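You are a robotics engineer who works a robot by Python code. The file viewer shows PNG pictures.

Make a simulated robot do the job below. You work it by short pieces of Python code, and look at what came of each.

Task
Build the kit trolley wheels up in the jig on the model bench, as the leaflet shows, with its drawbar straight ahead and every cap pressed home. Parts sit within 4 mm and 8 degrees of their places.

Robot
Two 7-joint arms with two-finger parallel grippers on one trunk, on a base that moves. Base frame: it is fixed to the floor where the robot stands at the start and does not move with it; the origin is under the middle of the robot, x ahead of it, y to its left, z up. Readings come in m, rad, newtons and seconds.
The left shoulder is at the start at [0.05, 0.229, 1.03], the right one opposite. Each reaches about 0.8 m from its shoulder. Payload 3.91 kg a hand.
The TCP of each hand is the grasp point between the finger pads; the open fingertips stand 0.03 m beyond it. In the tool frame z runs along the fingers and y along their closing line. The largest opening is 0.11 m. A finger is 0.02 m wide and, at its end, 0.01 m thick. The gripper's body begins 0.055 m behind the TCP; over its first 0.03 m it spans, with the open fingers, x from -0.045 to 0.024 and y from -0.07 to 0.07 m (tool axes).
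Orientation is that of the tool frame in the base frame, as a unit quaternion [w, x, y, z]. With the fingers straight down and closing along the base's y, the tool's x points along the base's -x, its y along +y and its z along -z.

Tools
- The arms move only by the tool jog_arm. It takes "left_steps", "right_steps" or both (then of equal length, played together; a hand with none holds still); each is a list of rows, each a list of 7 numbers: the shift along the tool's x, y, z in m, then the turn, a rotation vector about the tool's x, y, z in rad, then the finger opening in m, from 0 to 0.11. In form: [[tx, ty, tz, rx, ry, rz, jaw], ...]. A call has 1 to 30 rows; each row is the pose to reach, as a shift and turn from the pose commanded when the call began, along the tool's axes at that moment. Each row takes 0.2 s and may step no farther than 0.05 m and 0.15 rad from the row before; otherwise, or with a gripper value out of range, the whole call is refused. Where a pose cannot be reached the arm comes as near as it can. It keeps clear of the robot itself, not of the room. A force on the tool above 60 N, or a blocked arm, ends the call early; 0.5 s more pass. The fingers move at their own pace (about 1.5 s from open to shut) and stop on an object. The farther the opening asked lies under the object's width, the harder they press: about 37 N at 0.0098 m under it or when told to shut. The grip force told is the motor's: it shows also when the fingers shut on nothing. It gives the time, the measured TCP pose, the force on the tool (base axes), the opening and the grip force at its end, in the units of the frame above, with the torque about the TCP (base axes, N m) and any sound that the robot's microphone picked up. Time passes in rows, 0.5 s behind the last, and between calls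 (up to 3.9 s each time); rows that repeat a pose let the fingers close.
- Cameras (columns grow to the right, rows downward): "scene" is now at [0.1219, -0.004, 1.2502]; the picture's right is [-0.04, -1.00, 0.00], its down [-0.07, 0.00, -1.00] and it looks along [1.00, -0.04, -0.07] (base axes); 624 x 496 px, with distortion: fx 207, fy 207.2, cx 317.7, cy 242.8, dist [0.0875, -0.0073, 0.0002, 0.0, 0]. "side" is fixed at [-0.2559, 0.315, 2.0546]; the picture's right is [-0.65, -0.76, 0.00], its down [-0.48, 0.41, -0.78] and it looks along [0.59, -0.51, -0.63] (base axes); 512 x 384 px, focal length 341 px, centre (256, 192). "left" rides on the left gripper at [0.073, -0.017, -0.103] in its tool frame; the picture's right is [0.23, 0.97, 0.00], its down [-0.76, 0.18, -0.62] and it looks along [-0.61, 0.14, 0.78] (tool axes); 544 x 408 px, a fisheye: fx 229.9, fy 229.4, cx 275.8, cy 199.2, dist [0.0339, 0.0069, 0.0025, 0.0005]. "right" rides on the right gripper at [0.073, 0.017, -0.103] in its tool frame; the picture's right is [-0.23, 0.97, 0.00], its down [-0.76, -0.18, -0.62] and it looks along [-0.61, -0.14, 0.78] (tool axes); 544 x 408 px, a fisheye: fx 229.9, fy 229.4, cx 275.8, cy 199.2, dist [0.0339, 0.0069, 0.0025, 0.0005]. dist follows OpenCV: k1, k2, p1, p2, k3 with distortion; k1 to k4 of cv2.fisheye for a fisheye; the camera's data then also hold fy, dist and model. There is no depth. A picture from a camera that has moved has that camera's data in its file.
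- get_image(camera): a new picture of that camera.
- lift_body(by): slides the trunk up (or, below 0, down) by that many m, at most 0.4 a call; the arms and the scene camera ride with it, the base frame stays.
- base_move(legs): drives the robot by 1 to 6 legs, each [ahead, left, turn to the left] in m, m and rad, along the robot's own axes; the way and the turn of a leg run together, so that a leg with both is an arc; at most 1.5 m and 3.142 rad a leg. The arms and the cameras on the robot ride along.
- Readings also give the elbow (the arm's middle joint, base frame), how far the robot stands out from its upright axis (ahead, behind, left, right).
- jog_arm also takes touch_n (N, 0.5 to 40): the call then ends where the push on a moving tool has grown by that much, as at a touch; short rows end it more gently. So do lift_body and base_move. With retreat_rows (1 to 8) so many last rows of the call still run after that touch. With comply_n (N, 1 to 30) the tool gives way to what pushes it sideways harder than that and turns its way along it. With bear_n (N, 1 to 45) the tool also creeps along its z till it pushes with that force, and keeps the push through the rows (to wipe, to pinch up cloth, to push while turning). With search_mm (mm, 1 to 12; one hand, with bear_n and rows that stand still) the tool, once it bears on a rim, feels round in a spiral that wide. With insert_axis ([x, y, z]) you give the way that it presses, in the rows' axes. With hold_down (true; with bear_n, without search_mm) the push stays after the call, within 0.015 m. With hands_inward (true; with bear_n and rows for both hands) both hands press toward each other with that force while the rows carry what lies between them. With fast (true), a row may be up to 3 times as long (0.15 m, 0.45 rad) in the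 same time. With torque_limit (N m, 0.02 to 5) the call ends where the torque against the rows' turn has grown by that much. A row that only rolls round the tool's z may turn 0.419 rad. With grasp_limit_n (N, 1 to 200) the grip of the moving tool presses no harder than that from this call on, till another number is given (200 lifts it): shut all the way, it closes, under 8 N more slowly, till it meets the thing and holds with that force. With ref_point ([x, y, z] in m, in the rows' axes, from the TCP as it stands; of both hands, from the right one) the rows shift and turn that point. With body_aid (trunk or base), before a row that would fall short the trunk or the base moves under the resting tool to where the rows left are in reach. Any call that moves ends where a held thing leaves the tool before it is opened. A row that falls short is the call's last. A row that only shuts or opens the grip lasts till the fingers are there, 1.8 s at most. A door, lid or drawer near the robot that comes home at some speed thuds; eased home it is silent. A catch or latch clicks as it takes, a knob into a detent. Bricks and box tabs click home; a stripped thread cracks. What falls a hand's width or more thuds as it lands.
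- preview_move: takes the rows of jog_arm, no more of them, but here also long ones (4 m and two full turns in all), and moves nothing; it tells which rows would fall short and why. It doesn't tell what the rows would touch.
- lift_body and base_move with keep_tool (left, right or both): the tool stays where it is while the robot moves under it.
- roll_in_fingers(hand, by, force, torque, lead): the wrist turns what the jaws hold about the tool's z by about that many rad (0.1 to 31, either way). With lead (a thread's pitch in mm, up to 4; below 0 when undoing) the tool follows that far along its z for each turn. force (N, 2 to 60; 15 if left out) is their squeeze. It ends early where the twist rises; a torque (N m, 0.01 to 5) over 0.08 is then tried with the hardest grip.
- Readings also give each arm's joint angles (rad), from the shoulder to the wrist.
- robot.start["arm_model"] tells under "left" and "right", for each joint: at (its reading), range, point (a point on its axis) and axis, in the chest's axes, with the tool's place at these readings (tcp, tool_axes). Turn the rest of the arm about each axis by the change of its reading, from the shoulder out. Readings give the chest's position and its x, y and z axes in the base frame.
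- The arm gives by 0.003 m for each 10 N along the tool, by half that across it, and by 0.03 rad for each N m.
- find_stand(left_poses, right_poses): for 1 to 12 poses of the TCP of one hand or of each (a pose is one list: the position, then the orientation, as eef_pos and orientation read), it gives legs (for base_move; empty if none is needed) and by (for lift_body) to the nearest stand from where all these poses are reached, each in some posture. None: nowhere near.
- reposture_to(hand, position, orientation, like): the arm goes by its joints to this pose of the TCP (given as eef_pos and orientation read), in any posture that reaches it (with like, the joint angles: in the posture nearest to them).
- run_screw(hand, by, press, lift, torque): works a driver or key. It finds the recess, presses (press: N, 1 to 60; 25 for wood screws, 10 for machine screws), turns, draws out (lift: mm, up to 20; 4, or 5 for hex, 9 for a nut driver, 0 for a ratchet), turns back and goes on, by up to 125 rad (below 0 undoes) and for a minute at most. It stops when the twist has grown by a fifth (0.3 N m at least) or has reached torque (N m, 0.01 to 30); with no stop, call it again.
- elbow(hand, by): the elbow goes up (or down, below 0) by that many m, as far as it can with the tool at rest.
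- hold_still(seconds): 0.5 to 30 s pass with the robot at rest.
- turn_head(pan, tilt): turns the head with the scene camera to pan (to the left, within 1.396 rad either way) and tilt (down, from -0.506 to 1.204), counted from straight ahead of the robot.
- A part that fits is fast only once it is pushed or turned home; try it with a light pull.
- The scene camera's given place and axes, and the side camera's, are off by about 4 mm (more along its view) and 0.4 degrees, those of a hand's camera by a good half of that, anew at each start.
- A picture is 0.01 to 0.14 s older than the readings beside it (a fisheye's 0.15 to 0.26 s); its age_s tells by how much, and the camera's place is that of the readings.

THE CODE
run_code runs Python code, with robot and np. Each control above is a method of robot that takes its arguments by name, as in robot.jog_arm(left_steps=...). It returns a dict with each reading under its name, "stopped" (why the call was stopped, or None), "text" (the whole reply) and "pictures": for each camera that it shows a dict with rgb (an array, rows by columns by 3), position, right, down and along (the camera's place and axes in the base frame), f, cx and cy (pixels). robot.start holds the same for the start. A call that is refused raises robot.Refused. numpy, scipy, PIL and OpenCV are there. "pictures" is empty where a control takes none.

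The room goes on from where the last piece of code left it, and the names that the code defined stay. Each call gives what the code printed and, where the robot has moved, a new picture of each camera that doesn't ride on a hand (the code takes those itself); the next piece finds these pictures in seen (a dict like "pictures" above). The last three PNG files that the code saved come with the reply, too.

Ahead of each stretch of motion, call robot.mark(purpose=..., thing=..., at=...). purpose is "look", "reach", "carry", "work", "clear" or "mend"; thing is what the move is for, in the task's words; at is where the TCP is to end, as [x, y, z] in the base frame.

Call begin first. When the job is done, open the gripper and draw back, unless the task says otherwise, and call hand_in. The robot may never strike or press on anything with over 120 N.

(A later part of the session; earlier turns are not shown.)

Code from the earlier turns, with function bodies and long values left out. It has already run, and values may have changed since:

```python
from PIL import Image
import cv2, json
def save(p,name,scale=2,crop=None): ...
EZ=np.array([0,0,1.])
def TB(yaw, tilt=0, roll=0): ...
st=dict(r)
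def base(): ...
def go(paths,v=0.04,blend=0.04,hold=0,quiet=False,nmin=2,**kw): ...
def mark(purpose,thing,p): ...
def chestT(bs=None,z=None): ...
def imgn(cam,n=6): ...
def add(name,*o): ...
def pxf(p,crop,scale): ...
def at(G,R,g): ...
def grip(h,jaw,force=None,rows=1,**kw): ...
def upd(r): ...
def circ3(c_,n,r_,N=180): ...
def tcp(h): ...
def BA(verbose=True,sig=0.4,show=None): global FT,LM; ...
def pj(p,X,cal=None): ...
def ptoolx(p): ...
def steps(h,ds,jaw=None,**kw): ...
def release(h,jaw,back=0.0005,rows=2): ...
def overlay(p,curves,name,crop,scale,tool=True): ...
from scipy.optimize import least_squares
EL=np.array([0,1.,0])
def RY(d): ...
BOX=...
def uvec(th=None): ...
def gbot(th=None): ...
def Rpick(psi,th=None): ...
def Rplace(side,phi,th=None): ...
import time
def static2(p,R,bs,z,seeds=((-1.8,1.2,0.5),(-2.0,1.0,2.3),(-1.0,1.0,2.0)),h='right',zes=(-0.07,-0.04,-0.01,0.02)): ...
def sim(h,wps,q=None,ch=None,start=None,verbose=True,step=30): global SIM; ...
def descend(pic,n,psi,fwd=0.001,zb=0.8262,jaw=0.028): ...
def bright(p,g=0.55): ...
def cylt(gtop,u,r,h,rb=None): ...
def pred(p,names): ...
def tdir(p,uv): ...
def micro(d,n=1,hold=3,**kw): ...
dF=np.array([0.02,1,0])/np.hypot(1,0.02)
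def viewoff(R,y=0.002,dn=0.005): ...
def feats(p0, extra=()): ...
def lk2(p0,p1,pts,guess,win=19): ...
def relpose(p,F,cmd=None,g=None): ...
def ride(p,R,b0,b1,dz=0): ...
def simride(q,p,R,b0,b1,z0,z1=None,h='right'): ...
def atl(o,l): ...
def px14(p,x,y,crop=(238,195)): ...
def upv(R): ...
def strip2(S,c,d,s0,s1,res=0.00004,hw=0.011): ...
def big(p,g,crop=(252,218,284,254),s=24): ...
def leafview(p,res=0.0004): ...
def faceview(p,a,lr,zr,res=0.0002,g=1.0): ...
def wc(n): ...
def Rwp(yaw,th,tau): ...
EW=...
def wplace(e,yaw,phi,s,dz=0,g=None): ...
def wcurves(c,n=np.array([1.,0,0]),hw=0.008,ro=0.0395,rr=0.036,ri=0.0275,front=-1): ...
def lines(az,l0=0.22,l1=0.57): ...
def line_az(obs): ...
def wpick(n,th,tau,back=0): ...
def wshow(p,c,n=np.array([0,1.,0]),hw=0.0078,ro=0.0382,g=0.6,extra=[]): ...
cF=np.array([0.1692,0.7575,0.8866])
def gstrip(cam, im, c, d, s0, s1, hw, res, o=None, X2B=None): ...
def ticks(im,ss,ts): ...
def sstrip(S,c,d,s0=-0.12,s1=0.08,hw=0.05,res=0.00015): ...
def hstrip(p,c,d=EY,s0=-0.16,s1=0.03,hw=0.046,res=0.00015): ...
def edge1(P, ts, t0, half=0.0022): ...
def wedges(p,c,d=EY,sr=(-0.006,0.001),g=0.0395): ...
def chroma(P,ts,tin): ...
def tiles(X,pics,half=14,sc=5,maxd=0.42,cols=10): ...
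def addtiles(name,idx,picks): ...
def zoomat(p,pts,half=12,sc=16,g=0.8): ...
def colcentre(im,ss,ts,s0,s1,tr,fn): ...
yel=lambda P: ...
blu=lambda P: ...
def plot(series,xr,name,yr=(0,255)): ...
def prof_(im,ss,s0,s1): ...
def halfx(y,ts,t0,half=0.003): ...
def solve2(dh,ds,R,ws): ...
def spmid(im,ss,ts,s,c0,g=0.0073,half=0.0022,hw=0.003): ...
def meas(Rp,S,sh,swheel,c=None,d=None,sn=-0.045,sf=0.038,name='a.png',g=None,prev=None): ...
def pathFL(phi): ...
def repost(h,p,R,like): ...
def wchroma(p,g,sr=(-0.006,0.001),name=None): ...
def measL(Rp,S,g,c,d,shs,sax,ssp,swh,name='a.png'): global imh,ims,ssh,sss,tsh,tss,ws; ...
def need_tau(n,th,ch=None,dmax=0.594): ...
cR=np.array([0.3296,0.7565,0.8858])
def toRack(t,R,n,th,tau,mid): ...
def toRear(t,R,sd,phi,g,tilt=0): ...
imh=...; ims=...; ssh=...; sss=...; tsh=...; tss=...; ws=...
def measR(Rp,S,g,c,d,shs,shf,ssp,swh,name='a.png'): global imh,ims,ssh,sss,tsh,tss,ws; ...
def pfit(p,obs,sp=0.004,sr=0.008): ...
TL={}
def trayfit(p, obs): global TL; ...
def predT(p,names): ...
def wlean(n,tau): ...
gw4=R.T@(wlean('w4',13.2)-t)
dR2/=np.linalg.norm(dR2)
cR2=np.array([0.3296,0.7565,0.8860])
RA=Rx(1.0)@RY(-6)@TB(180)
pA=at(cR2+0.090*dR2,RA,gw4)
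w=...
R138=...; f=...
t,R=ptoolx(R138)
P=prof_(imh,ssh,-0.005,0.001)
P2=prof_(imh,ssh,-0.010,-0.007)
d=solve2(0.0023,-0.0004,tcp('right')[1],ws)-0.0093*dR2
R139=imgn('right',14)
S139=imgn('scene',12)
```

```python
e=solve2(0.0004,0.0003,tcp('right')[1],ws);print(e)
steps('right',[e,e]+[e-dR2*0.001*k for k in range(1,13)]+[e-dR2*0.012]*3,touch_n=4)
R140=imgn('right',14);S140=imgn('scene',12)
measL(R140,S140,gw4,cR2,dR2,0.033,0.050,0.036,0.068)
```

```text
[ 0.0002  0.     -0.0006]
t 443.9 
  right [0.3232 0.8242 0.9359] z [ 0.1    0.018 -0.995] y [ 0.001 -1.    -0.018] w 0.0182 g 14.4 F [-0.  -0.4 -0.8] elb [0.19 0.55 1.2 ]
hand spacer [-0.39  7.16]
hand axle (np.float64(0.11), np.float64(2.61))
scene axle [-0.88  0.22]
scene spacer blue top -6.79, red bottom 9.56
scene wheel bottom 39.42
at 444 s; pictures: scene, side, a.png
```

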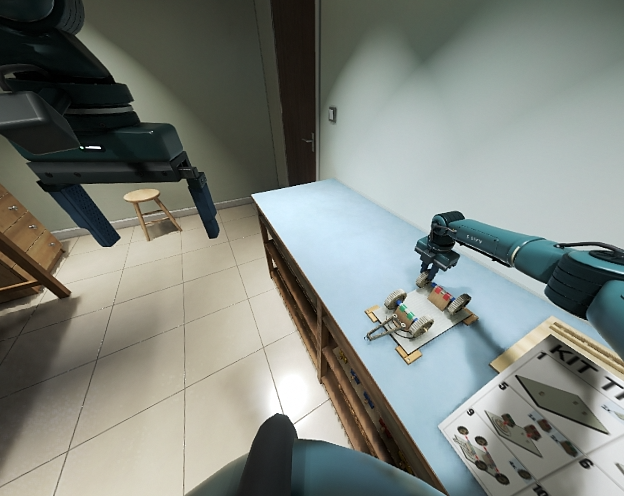

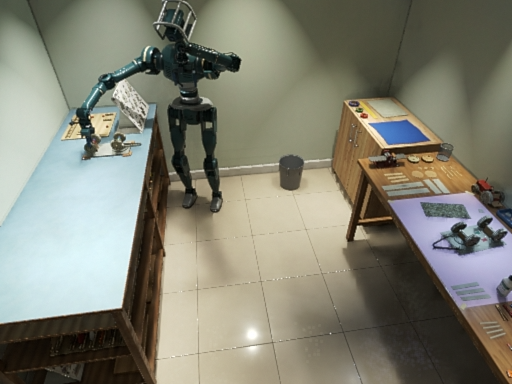

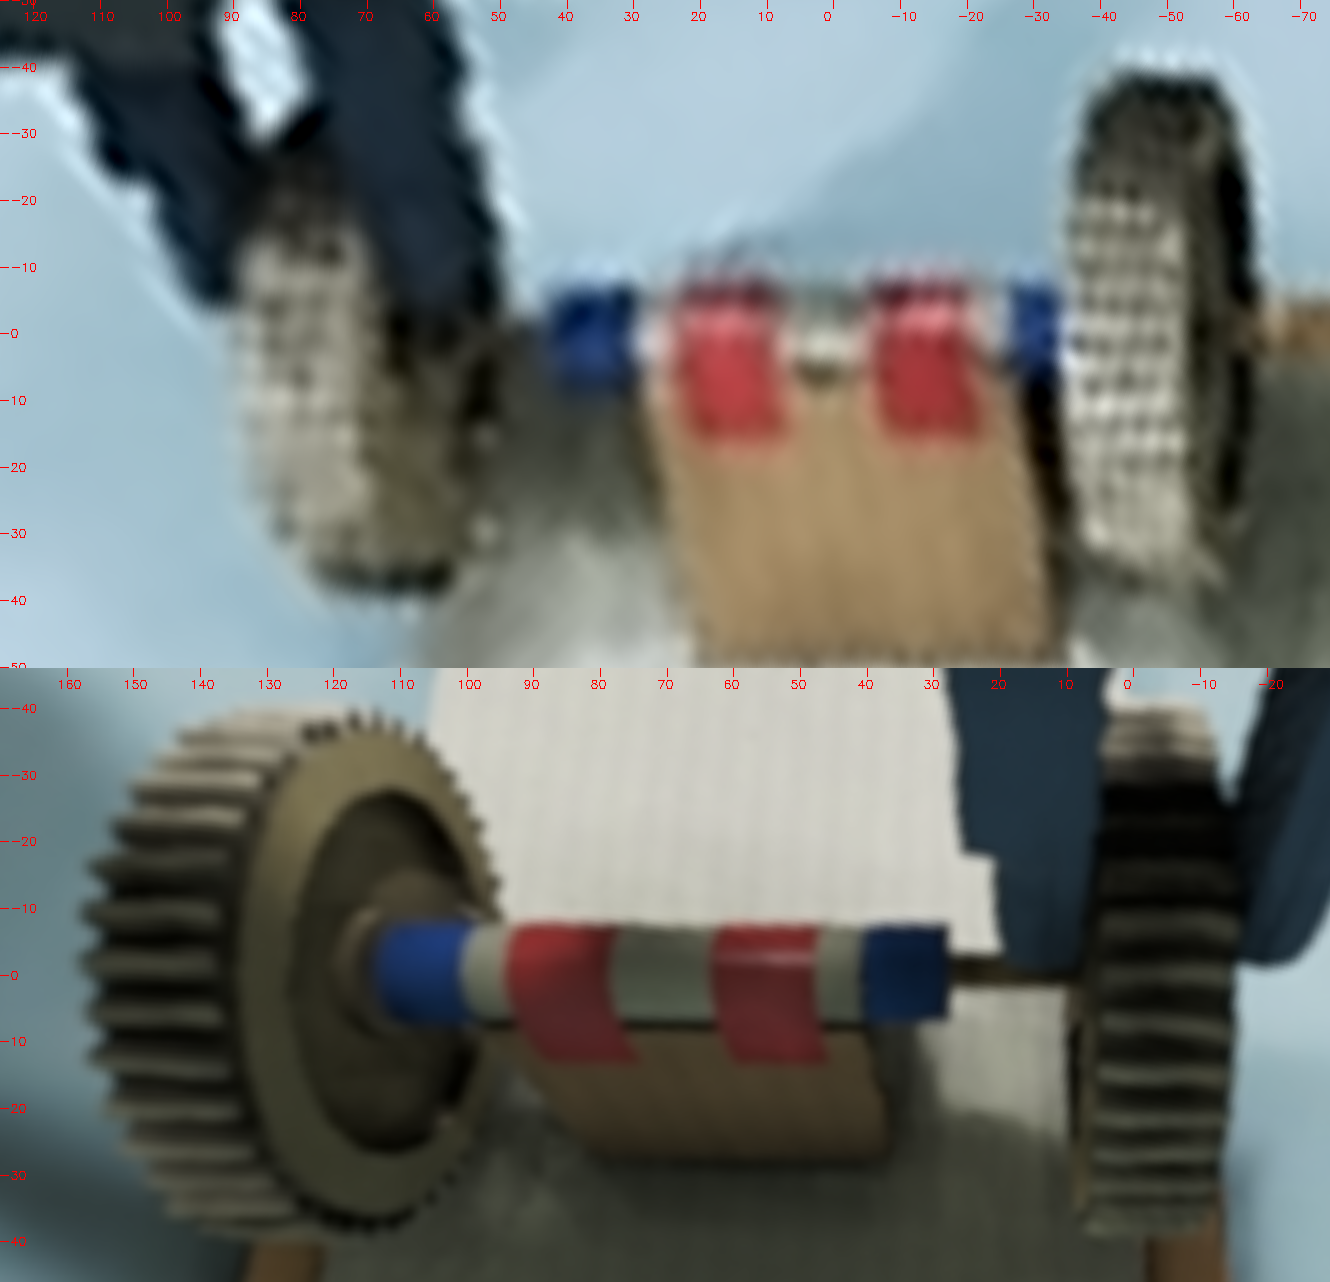

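```python
steps('right',[-dR2*0.0182*k/9 for k in range(1,10)]+[-dR2*0.0182]*2,touch_n=3)
R141=imgn('right',14);S141=imgn('scene',12)
measL(R141,S141,gw4,cR2,dR2,0.019,-0.061,0.035,0.049);print(st['right_joint angles'],chestT()[0],base())
BOX['wRL']=((0.289,0.796,0.846),(0.370,0.816,0.926))
save(R141['sh'][::-1,::-1],'b.png',3,(20,140,524,408))
```

```text
t 446.3 
  right [0.3235 0.8064 0.9354] z [ 0.101  0.018 -0.995] y [ 0.    -1.    -0.018] w 0.0182 g 14.0 F [-0.2 -0.4 -0.5] elb [0.2  0.53 1.21]
hand spacer [-0.02  6.79]
hand axle (np.float64(2.41), np.float64(4.68))
scene axle [-0.94  3.32]
scene spacer blue top -8.22, red bottom 8.92
scene wheel bottom 39.91
[1.239, 0.845, -1.492, 0.904, -1.735, 1.257, 1.312] [-0.3054  0.4395  1.276 ] (np.float64(-0.30834012740070266), np.float64(0.43777882067834), np.float64(70.24147565271284))
at 446 s; pictures: scene, side, a.png, b.png
```

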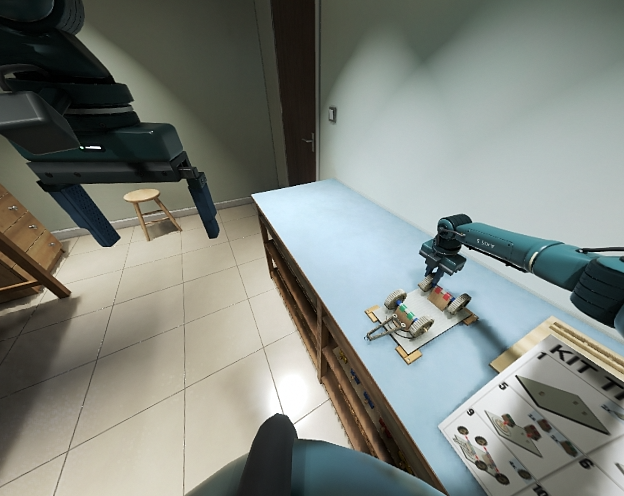

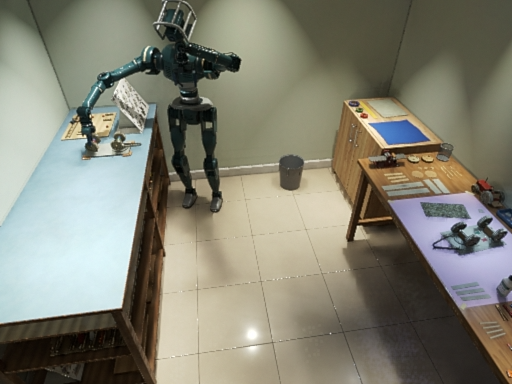

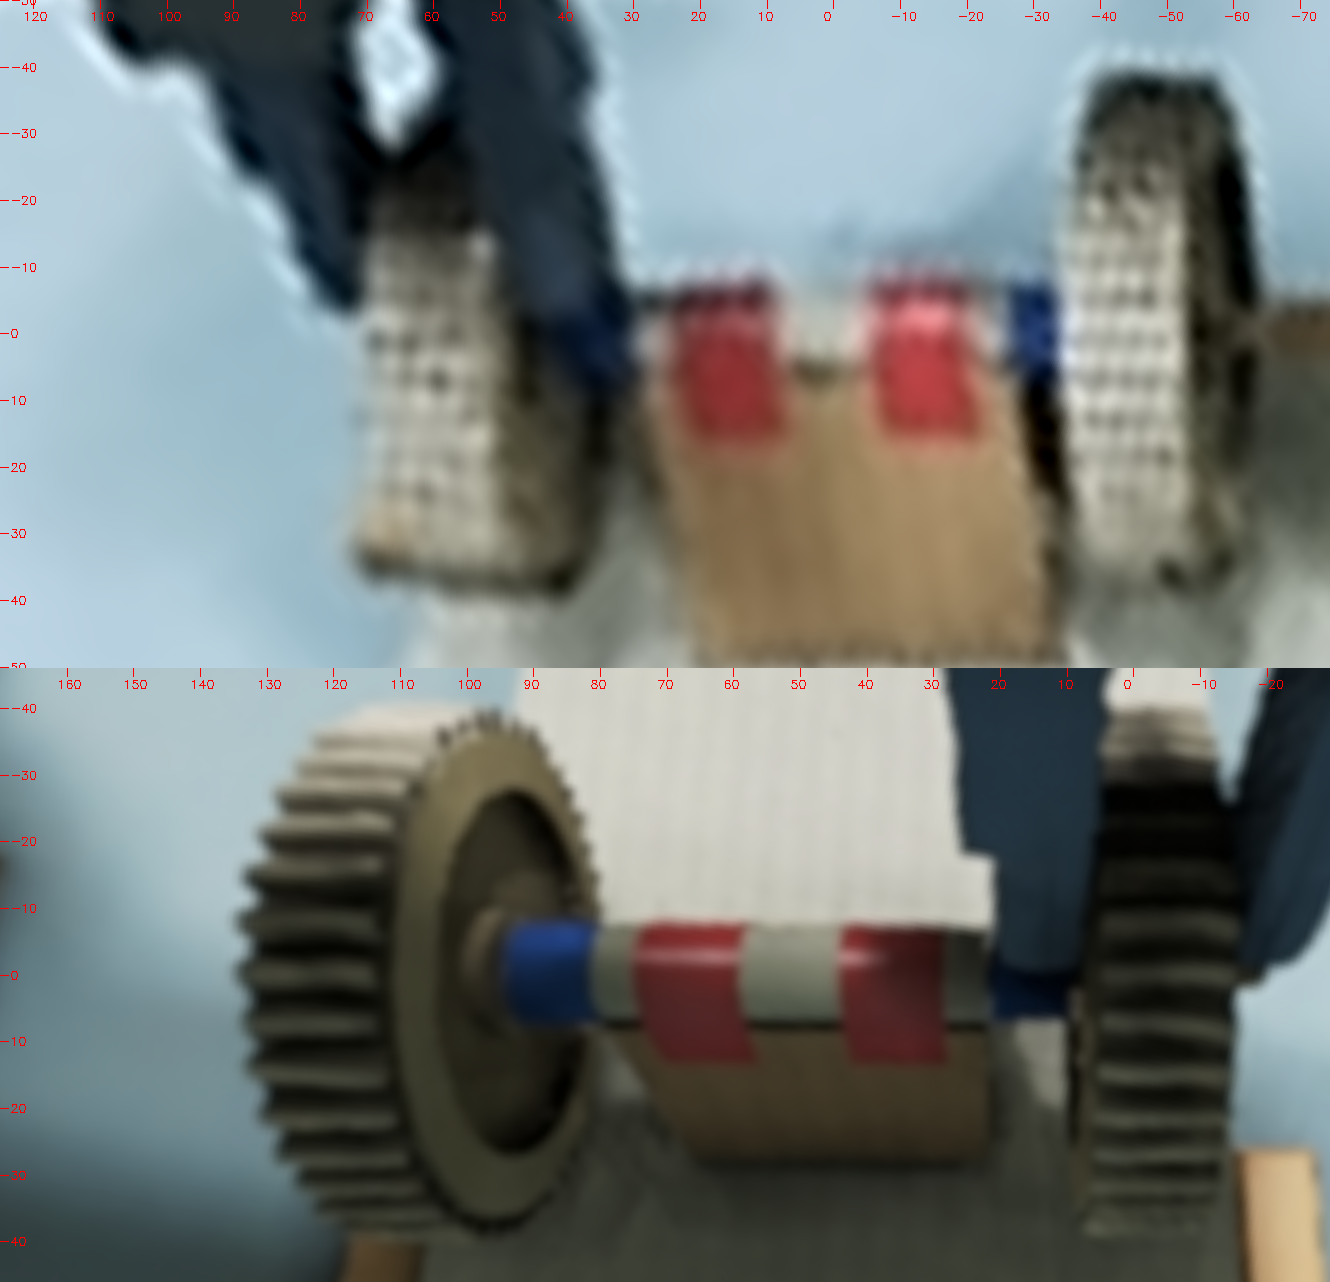

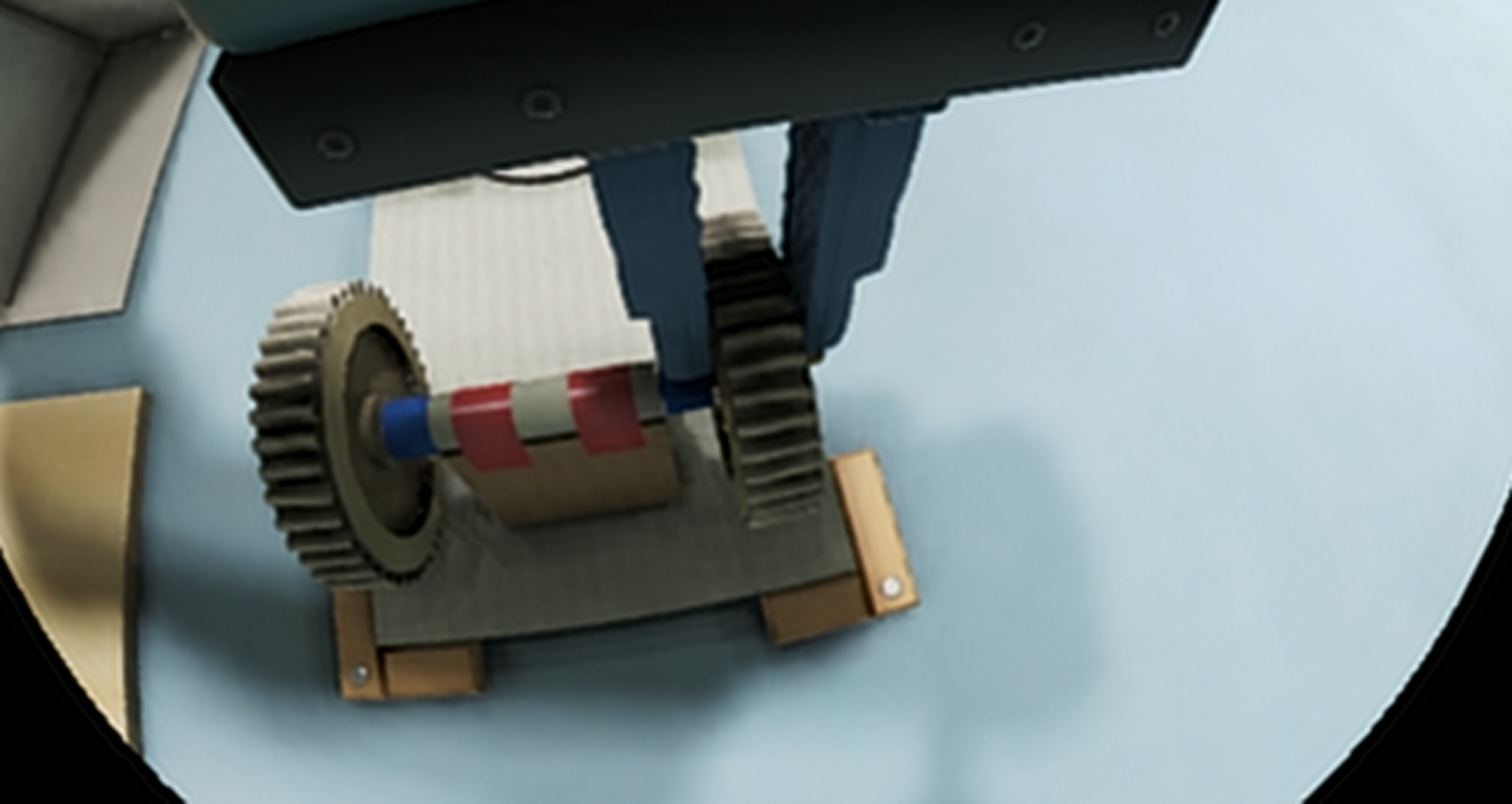

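```python
def cpick(n,psi,up=0.0,back=0.0,fwd=0.001):
    R=Rpick(psi);dd=np.array([np.cos(np.radians(psi)),np.sin(np.radians(psi)),0]);P=TL[n]*[1,1,0]+[0,0,0.8265+up]+(fwd-back)*dd;return at(P,R,gbot()),R
def cplace(e,phi,s,g=None):
    c,sd=EW[e];R=Rplace(sd,phi);return at(c+[0,-s*sd,-0.001],R,gbot() if g is None else g),R
t0=time.time()
for bs,z in [(base(),1.276),((-0.308,0.50,62),1.276),((-0.308,0.63,67),1.276)]:
    print(np.round(bs,3),z)
    for n in('red1','red2','red3','red4'):
        o=[(psi,)+static2(*cpick(n,psi),bs,z,zes=(-0.07,-0.03,0.01))[:2] for psi in(-110,-90,-70,-50,-30,-10,20,50)]
        print(' ',n,[x for x in o if x[1]>0.015])
    for e in EW:
        o=[(phi,)+static2(*cplace(e,phi,0.08),bs,z,zes=(-0.07,-0.03,0.01))[:2] for phi in(-40,-25,-10,5,20,35,46,55)]
        print(' ',e,[x for x in o if x[1]>0.012])
print(time.time()-t0)
```

```text
[-0.308  0.438 70.241] 1.276
  red1 [(-110, 0.02, 'leaf')]
  red2 [(-50, 0.022, 'obj'), (-30, 0.022, 'obj'), (50, 0.018, 'leaf')]
  red3 [(-70, 0.022, 'obj'), (-50, 0.022, 'leaf')]
  red4 [(-110, 0.02, 'obj'), (-90, 0.022, 'obj'), (-70, 0.019, 'obj')]
  RR [(-10, 0.029, 'leaf'), (5, 0.04, 'leaf'), (20, 0.04, 'leaf'), (35, 0.039, 'leaf')]
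  RL []
  FR [(35, 0.022, 'leaf'), (46, 0.034, 'leaf'), (55, 0.037, 'leaf')]
  FL []
[-0.308  0.5   62.   ] 1.276
  red1 [(-110, 0.02, 'leaf'), (-90, 0.016, 'leaf')]
  red2 [(-50, 0.022, 'obj'), (-30, 0.022, 'obj')]
  red3 [(-70, 0.022, 'obj'), (-50, 0.022, 'obj')]
  red4 [(-90, 0.022, 'obj'), (-70, 0.019, 'obj')]
  RR [(-10, 0.023, 'leaf'), (5, 0.04, 'leaf'), (20, 0.04, 'leaf'), (35, 0.039, 'leaf')]
  RL []
  FR [(35, 0.016, 'leaf'), (46, 0.029, 'leaf'), (55, 0.032, 'leaf')]
  FL []
[-0.308  0.63  67.   ] 1.276
  red1 [(-110, 0.022, 'obj')]
  red2 [(-50, 0.022, 'obj')]
  red3 [(-70, 0.022, 'obj'), (-50, 0.022, 'obj')]
  red4 [(-90, 0.022, 'obj'), (-70, 0.019, 'obj')]
  RR [(-10, 0.021, 'leaf'), (5, 0.04, 'leaf'), (20, 0.04, 'obj'), (35, 0.04, 'leaf'), (46, 0.013, 'leaf')]
  RL [(-40, 0.04, 'obj'), (-25, 0.04, 'obj'), (-10, 0.035, 'obj')]
  FR [(46, 0.029, 'leaf'), (55, 0.032, 'leaf')]
  FL [(-40, 0.032, 'obj'), (-25, 0.04, 'obj'), (-10, 0.04, 'obj'), (5, 0.04, 'obj'), (20, 0.04, 'obj'), (35, 0.035, 'obj')]
16.34953498840332
at 446 s; pictures: none, as the robot has not moved
```

```python
t,R=tcp('right')
pk,Rk=cpick('red2',-40);pp,_=cpick('red2',-40,up=0.018,back=0.006)
w=[(t+[0,0,0.05],R,0.036),(np.array([0.40,0.62,1.03]),TB(165,-15),0.032),(pp+[-0.02,0.04,0.06],Rk,0.032),(pp,Rk,0.032),(pk,Rk,0.032)]
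q=sim('right',w)
bQ=(-0.308,0.635,67.)
pl_=pk+[-0.03,0.06,0.13];Rl_=TB(165,-35)
q=sim('right',[(pk+[0,0,0.04],Rk),(pl_,Rl_)],q=q,start=(pk,Rk))
p1,R1_=simride(q,pl_,Rl_,base(),bQ,1.276)
for phi in(-25,-15):
    pA,RA=cplace('RL',phi,0.082)
    w2=[(np.array([0.36,0.78,1.04]),RY(-15)@TB(-130,5)),(pA+[0,0.01,0.05],RA),(pA,RA),(pA-0.024*EL,RA)]
    q2=sim('right',w2,q=q,ch=chestT(bQ,1.276),start=(p1,R1_))
```

```text
right err 0.0000 {'leaf': 0.043, 'wall': 0.207, 'back': 0.195, 'bench': 0.028, 'obj': 0.012} margin 0.42 dq 0.10 q4 0.92 q6 0.98 q [ 0.84  1.33 -1.92  1.07 -2.37  0.98  2.43] elb [0.23 0.37 1.21]
right err 0.0000 {'leaf': 0.048, 'wall': 0.141, 'back': 0.195, 'bench': 0.035, 'obj': 0.019} margin 0.43 dq 0.12 q4 1.10 q6 0.93 q [ 1.1   1.82 -1.68  1.61 -2.21  0.93  1.68] elb [0.2  0.26 1.3 ]
ride {'leaf': 0.102, 'wall': 0.14, 'back': 0.214, 'bench': 0.185, 'obj': 0.122} -> [0.458 0.581 0.985]
right err 0.0000 {'leaf': 0.095, 'wall': 0.311, 'back': 0.217, 'bench': 0.094, 'obj': 0.049} margin 0.20 dq 0.09 q4 1.00 q6 0.93 q [ 1.12  0.85 -1.6   1.09 -2.11  1.71  0.08] elb [0.2  0.69 1.18]
right err 0.0000 {'leaf': 0.096, 'wall': 0.311, 'back': 0.217, 'bench': 0.104, 'obj': 0.05} margin 0.21 dq 0.10 q4 0.89 q6 0.93 q [ 1.13  0.84 -1.57  0.99 -1.99  1.7  -0.1 ] elb [0.2  0.69 1.18]
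at 446 s; pictures: none, as the robot has not moved
```

```python
mark('clear','wheel',w[0][0]);release('right',0.034,back=0.0,rows=2)
mark('reach','red cap',pk)
go({'right':w[:-1]},v=0.035,hold=3)
R142=imgn('right',12);S142=imgn('scene',12);save(R142['sh'][::-1,::-1],'a.png',3,(20,140,524,408));f=pxf(R142,(20,140),3)
predT(R142,['red1','red2','red3','red4']);print(chestT()[0],st['right_joint angles'])
Image.fromarray(np.vstack([ticks(*sstrip(S142,cF,dF,s0=-0.09,s1=0.11,hw=0.045)[:3]),ticks(*sstrip(S142,cR,EL,s0=-0.09,s1=0.11,hw=0.045)[:3])])).save('b.png')
```

```text
t 447.3 
  right [0.3234 0.8065 0.9354] z [ 0.101  0.018 -0.995] y [ 0.    -1.    -0.018] w 0.0338 g 0.2 F [0.7 0.6 0. ] elb [0.2  0.53 1.21]
t 451.8 
  right [0.4855 0.3716 0.874 ] z [ 0.629 -0.527 -0.571] y [-0.641 -0.767  0.001] w 0.0329 g 0.1 F [-0.6  1.7  0.5] elb [0.23 0.35 1.23]
red1 387 -468
red2 728 301
red3 372 405
red4 134 222
[-0.3052  0.4401  1.2716] [0.934, 1.4, -1.958, 1.175, -2.395, 1.045, 2.421]
at 452 s; pictures: scene, side, a.png, b.png
```

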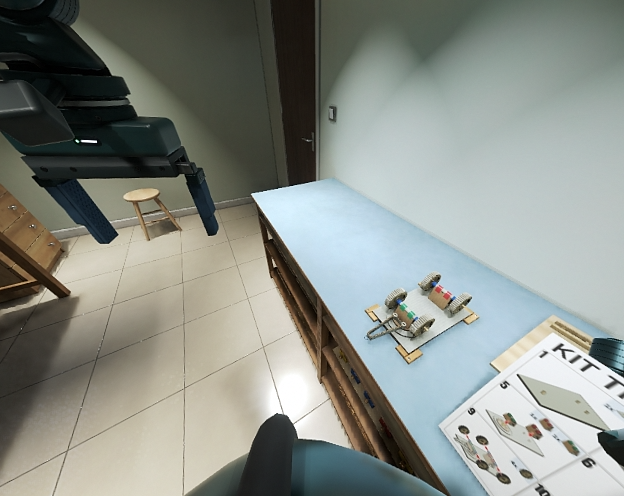

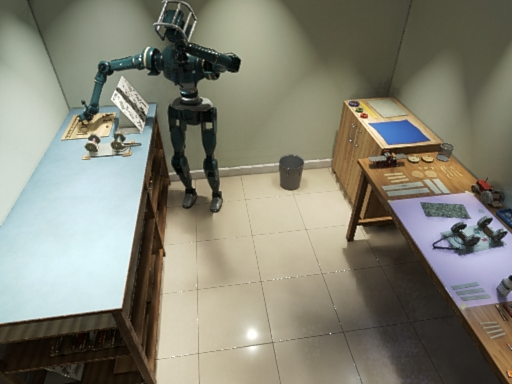

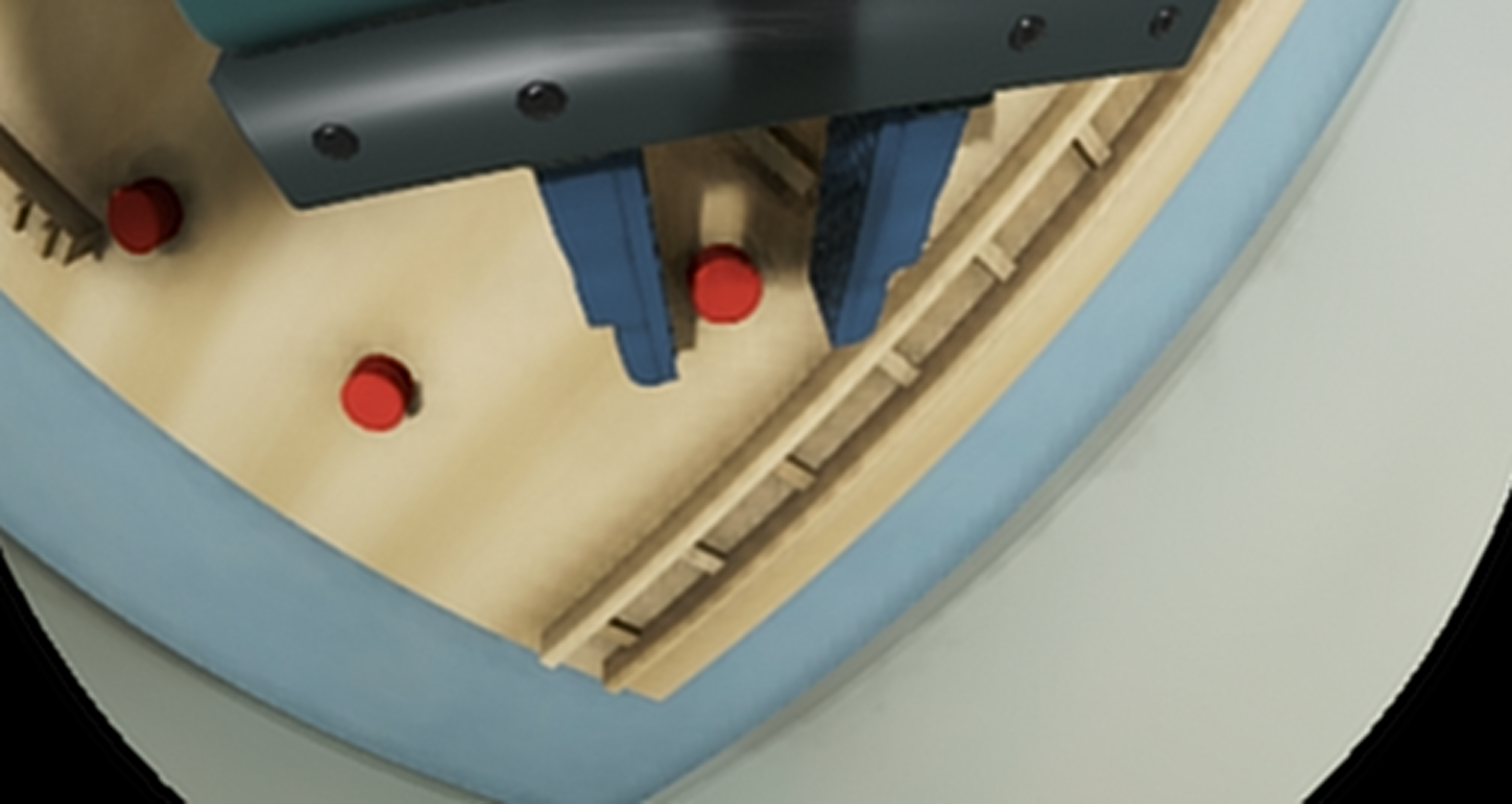

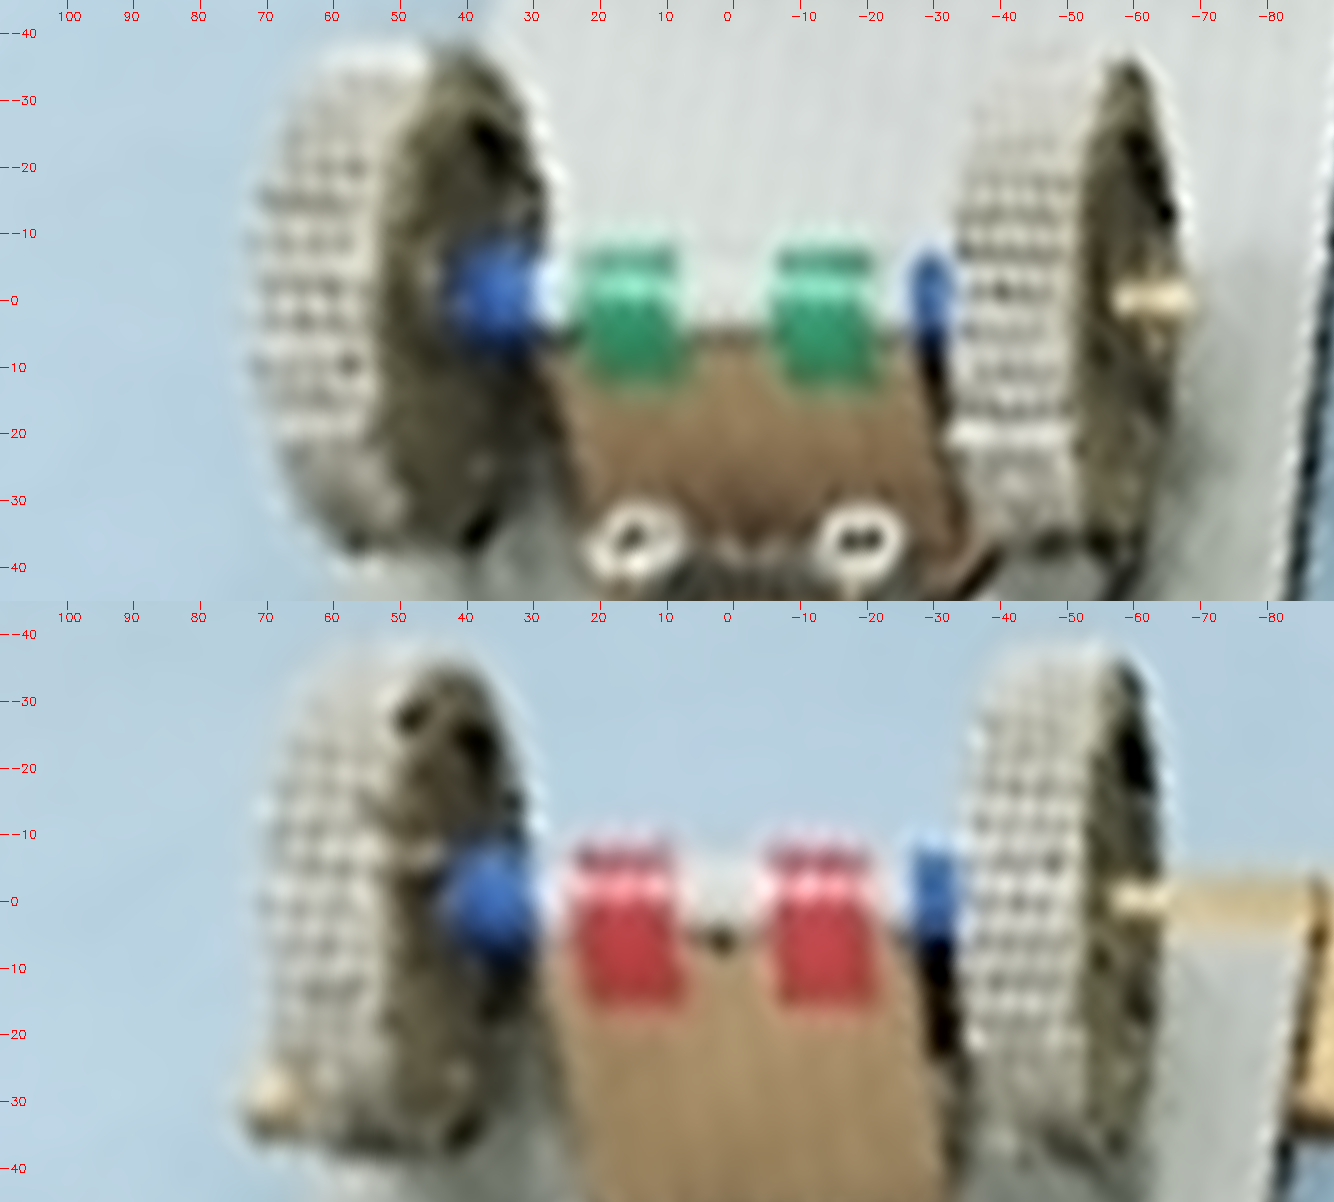

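```python
def redness(f32): return f32[...,0]-1.0*f32[...,1]-0.0*f32[...,2]
def contour(p,uv0,rmax=22,n=72,mode='chroma'):
    # sub-pixel outline of the red blob round uv0: per ray, the half-way crossing of a colour measure
    im=p['f32'].astype(np.float32);out=[]
    for th in np.arange(n)*2*np.pi/n:
        r=np.arange(0,rmax,0.1);P=cv2.remap(im,(uv0[0]+r*np.cos(th)).astype(np.float32)[None],(uv0[1]+r*np.sin(th)).astype(np.float32)[None],cv2.INTER_CUBIC)[0]
        y=(P[:,0]-P[:,1])/(P[:,0]+P[:,1]+25);i=np.argmax(y<0.5*np.median(y[:40])+0.03)
        if i<30 or i>len(r)-26: continue
        a,b=P[i-22],P[i+22];g=P[i-22:i+23,1] if abs(b[1]-a[1])>25 else P[i-22:i+23,0];con=abs(g[-1]-g[0]);z=(g-g[0])/(g[-1]-g[0]+1e-6);k=np.argmax(z>0.5)
        rr=r[i-22]+0.1*(k-1+(0.5-z[k-1])/(z[k]-z[k-1]+1e-9))
        out.append((uv0[0]+rr*np.cos(th),uv0[1]+rr*np.sin(th),con,th))
    return np.array(out)
def hulldist(prj,top,ax,r,h,pts,ch=0.0):
    X=np.vstack([circ3(top,ax,r-ch,72),circ3(top+ch*ax,ax,r,72),circ3(top+h*ax,ax,r,72)]);uv=prj(X)
    th=np.arange(360)*np.pi/180;N=np.c_[np.cos(th),np.sin(th)];return (pts@N.T-(uv@N.T).max(0)).max(1)
def capsOnTray(p,names,r=None):
    C={n:contour(p,pj(p,TL[n]-[0,0,0.005])[0]) for n in names}
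    def res(x): return np.concatenate([hulldist(lambda X:pj(p,X),np.array([x[2+2*i],x[3+2*i],0.8377]),-EZ,x[0] if r is None else r,x[1],C[n][:,:2],0.0006) for i,n in enumerate(names)]+[[(x[1]-0.011)/0.001]])
    s=least_squares(res,np.r_[0.0085,0.011,np.concatenate([TL[n][:2] for n in names])],x_scale=1e-3,loss='soft_l1',f_scale=0.3)
    print('r %.2f h %.2f'%(s.x[0]*1e3,s.x[1]*1e3),'med',np.median(abs(s.fun)).round(2),{n:s.x[2+2*i:4+2*i] for i,n in enumerate(names)})
    return {n:np.r_[s.x[2+2*i:4+2*i],0.8377] for i,n in enumerate(names)}
o=capsOnTray(R142,['red2','red3','red4'])
xt=trayfit(R142,{n:(R142,*pj(R142,o[n])[0]) for n in o});print(TL)
o=capsOnTray(R142,['red2','red3','red4'])
cur=[X for n in o for X in(circ3(o[n],EZ,0.0085,40),circ3(o[n]-[0,0,0.011],EZ,0.0085,40))]
Image.fromarray(overlay(R142,cur,None,(50,190,290,295),6,tool=False)).save('a.png')
```

```text
r 8.92 h 10.94 med 0.16 {'red2': array([0.502 , 0.3566]), 'red3': array([0.4503, 0.2722]), 'red4': array([0.3694, 0.2701])}
tray shift [-12.6   1.   20. ] res [-0.1 -0.3  0.   0.6  0.1 -0.3] ex [ 0.   0.   0.1 -1.  -0.1  0.4]
{'w1': array([0.5462, 0.5233, 0.8663]), 'w2': array([0.5479, 0.436 , 0.8663]), 'w3': array([0.5495, 0.3485, 0.8664]), 'w4': array([0.5512, 0.2611, 0.8665]), 'red1': array([0.3076, 0.4416, 0.8377]), 'red2': array([0.502 , 0.3567, 0.8377]), 'red3': array([0.4498, 0.273 , 0.8376]), 'red4': array([0.3694, 0.2701, 0.8377])}
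r 8.92 h 10.87 med 0.17 {'red2': array([0.5019, 0.3568]), 'red3': array([0.4501, 0.2725]), 'red4': array([0.3694, 0.2704])}
at 452 s; pictures: a.png
```

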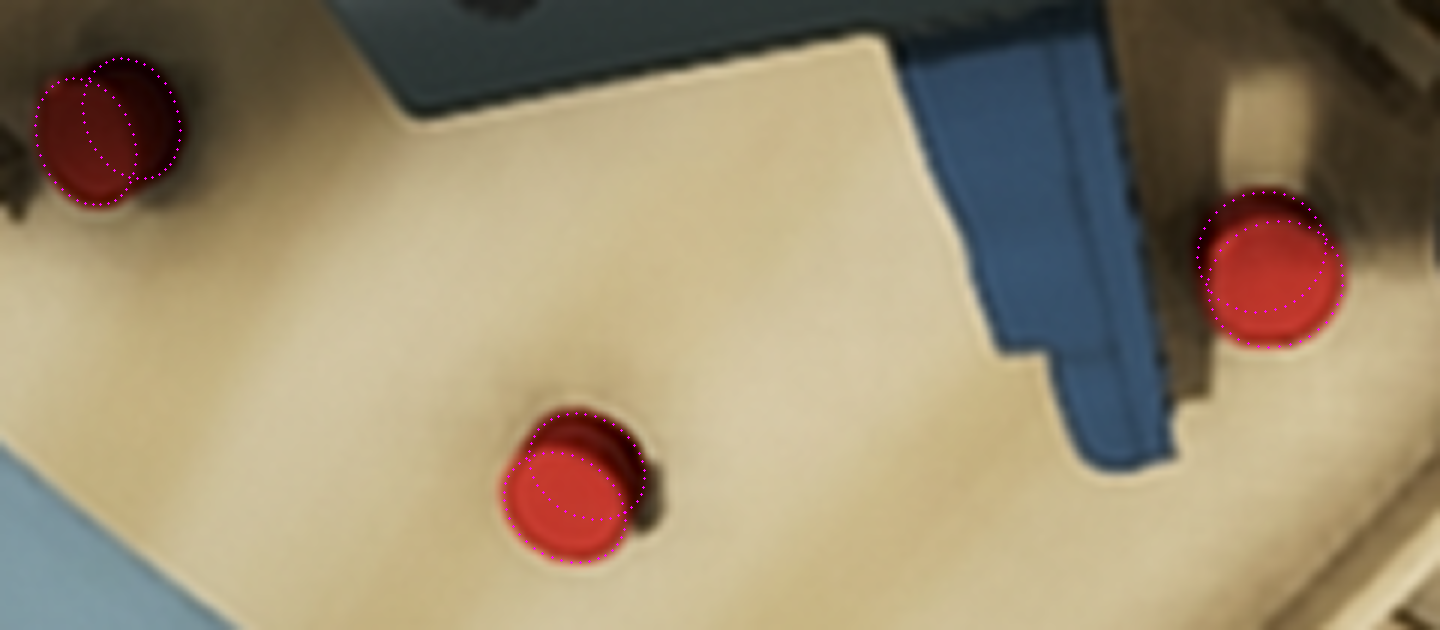

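```python
TL['red2']=o['red2'];LM['red2']=o['red2']
descend(R142,'red2',-40,fwd=0.001,zb=0.8265,jaw=0.033)
r=upd(robot.jog_arm(right_steps=[[0,0,0,0,0,0,0.033]]))
R143=imgn('right',12);o=capsOnTray(R143,['red2','red3','red4'])
trayfit(R143,{n:(R143,*pj(R143,o[n])[0]) for n in o});o=capsOnTray(R143,['red2','red3','red4'])
t,R=ptoolx(R143);print('cap top in tool',R.T@(o['red2']-t),'bottom',R.T@(o['red2']-[0,0,0.011]-t),'gbot',gbot(),'axis',R.T@-EZ,uvec(),'corner z',(t+R@[-0.0105,0,0.0315])[2])
save(R143['sh'][::-1,::-1],'a.png',3,(20,140,524,408))
```

```text
t 453.5 
  right [0.4885 0.3678 0.8554] z [ 0.629 -0.527 -0.572] y [-0.641 -0.767  0.002] w 0.0329 g 0.0 F [ 0.2 -0.2 -0.2] elb [0.23 0.37 1.21]
r 9.03 h 11.14 med 0.11 {'red2': array([0.5032, 0.3552]), 'red3': array([0.4509, 0.2702]), 'red4': array([0.3693, 0.2681])}
tray shift [-11.7   0.   18.4] res [-0.  -0.2  0.   0.7 -0.  -0.3] ex [ 0.2  0.3  0.9 -1.7 -1.2  0.9]
r 8.96 h 11.01 med 0.12 {'red2': array([0.5027, 0.3557]), 'red3': array([0.4508, 0.2715]), 'red4': array([0.3699, 0.2694])}
cap top in tool [-0.0033  0.0005  0.0247] bottom [-0.0123  0.0005  0.031 ] gbot [-0.0117  0.      0.0324] axis [-0.8189  0.0003  0.5739] [-0.8192  0.      0.5736] corner z 0.8279261617468022
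at 454 s; pictures: scene, side, a.png
```

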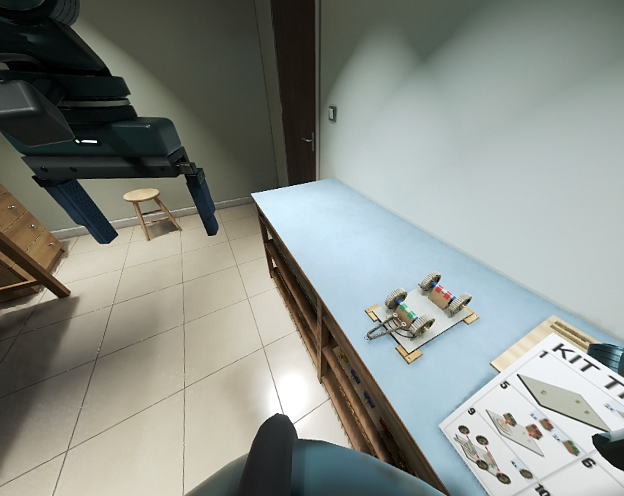

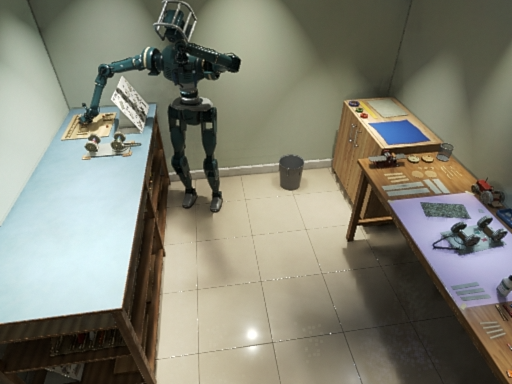

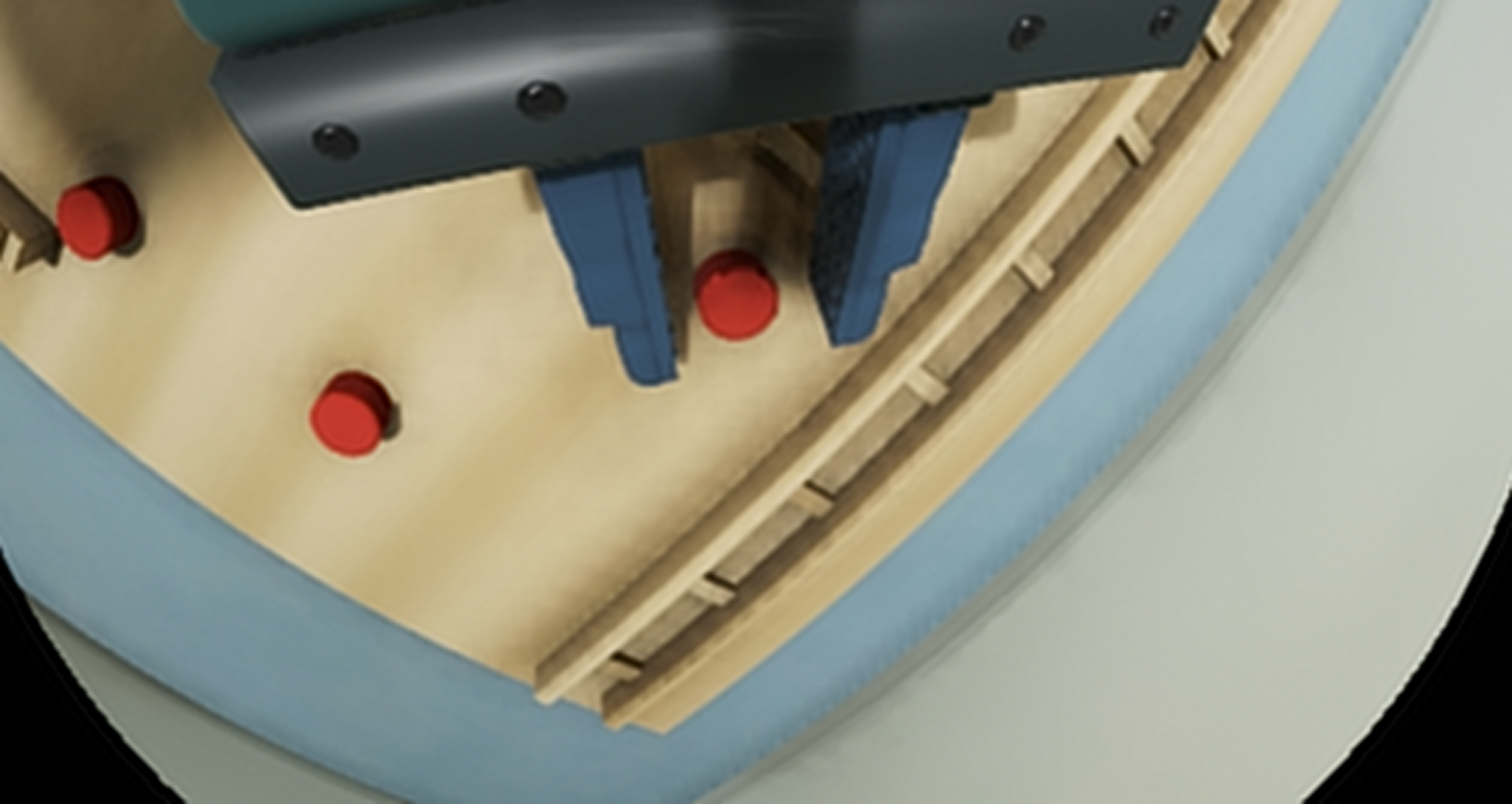

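```python
grip('right',0.0,force=15,rows=1)
R144=imgn('right',12)
pA,RA=cplace('RL',-18,0.082);mark('carry','red cap',pA)
if 0.016<st['right_width']<0.0195:
    t,R=tcp('right');pl_=t+[-0.03,0.06,0.13];Rl_=TB(165,-35)
    sim('right',[(t+[0,0,0.04],R),(pl_,Rl_)])
    if SIM['leaf']>0.02: go({'right':[(t+[0,0,0.04],R,0.0),(pl_,Rl_,0.0)]},v=0.03,hold=1)
    R145=imgn('right',12)
    cr=(240,205,296,261)
    Image.fromarray(np.hstack([overlay(bright(p,0.8),cylt(np.array([-0.0033,0,0.0247]),uvec(),0.0089,0.011,0.003),None,cr,10) for p in(R143,R144,R145)])).save('a.png')
```

```text
t 455.2 
  right [0.4885 0.3679 0.8552] z [ 0.628 -0.527 -0.572] y [-0.642 -0.767  0.001] w 0.017 g 13.8 F [1.1 0.2 0.3] elb [0.23 0.37 1.21]
right err 0.0000 {'leaf': 0.048, 'wall': 0.137, 'back': 0.196, 'bench': 0.035, 'obj': 0.019} margin 0.43 dq 0.13 q4 1.12 q6 0.95 q [ 1.15  1.83 -1.7   1.63 -2.21  0.95  1.66] elb [0.19 0.25 1.29]
t 457.6 
  right [0.4589 0.4272 0.9854] z [ 0.555 -0.151 -0.818] y [-0.261 -0.965  0.001] w 0.017 g 14.1 F [-0.4 -0.4  0.4] elb [0.19 0.25 1.3 ]
at 458 s; pictures: scene, side, a.png
```

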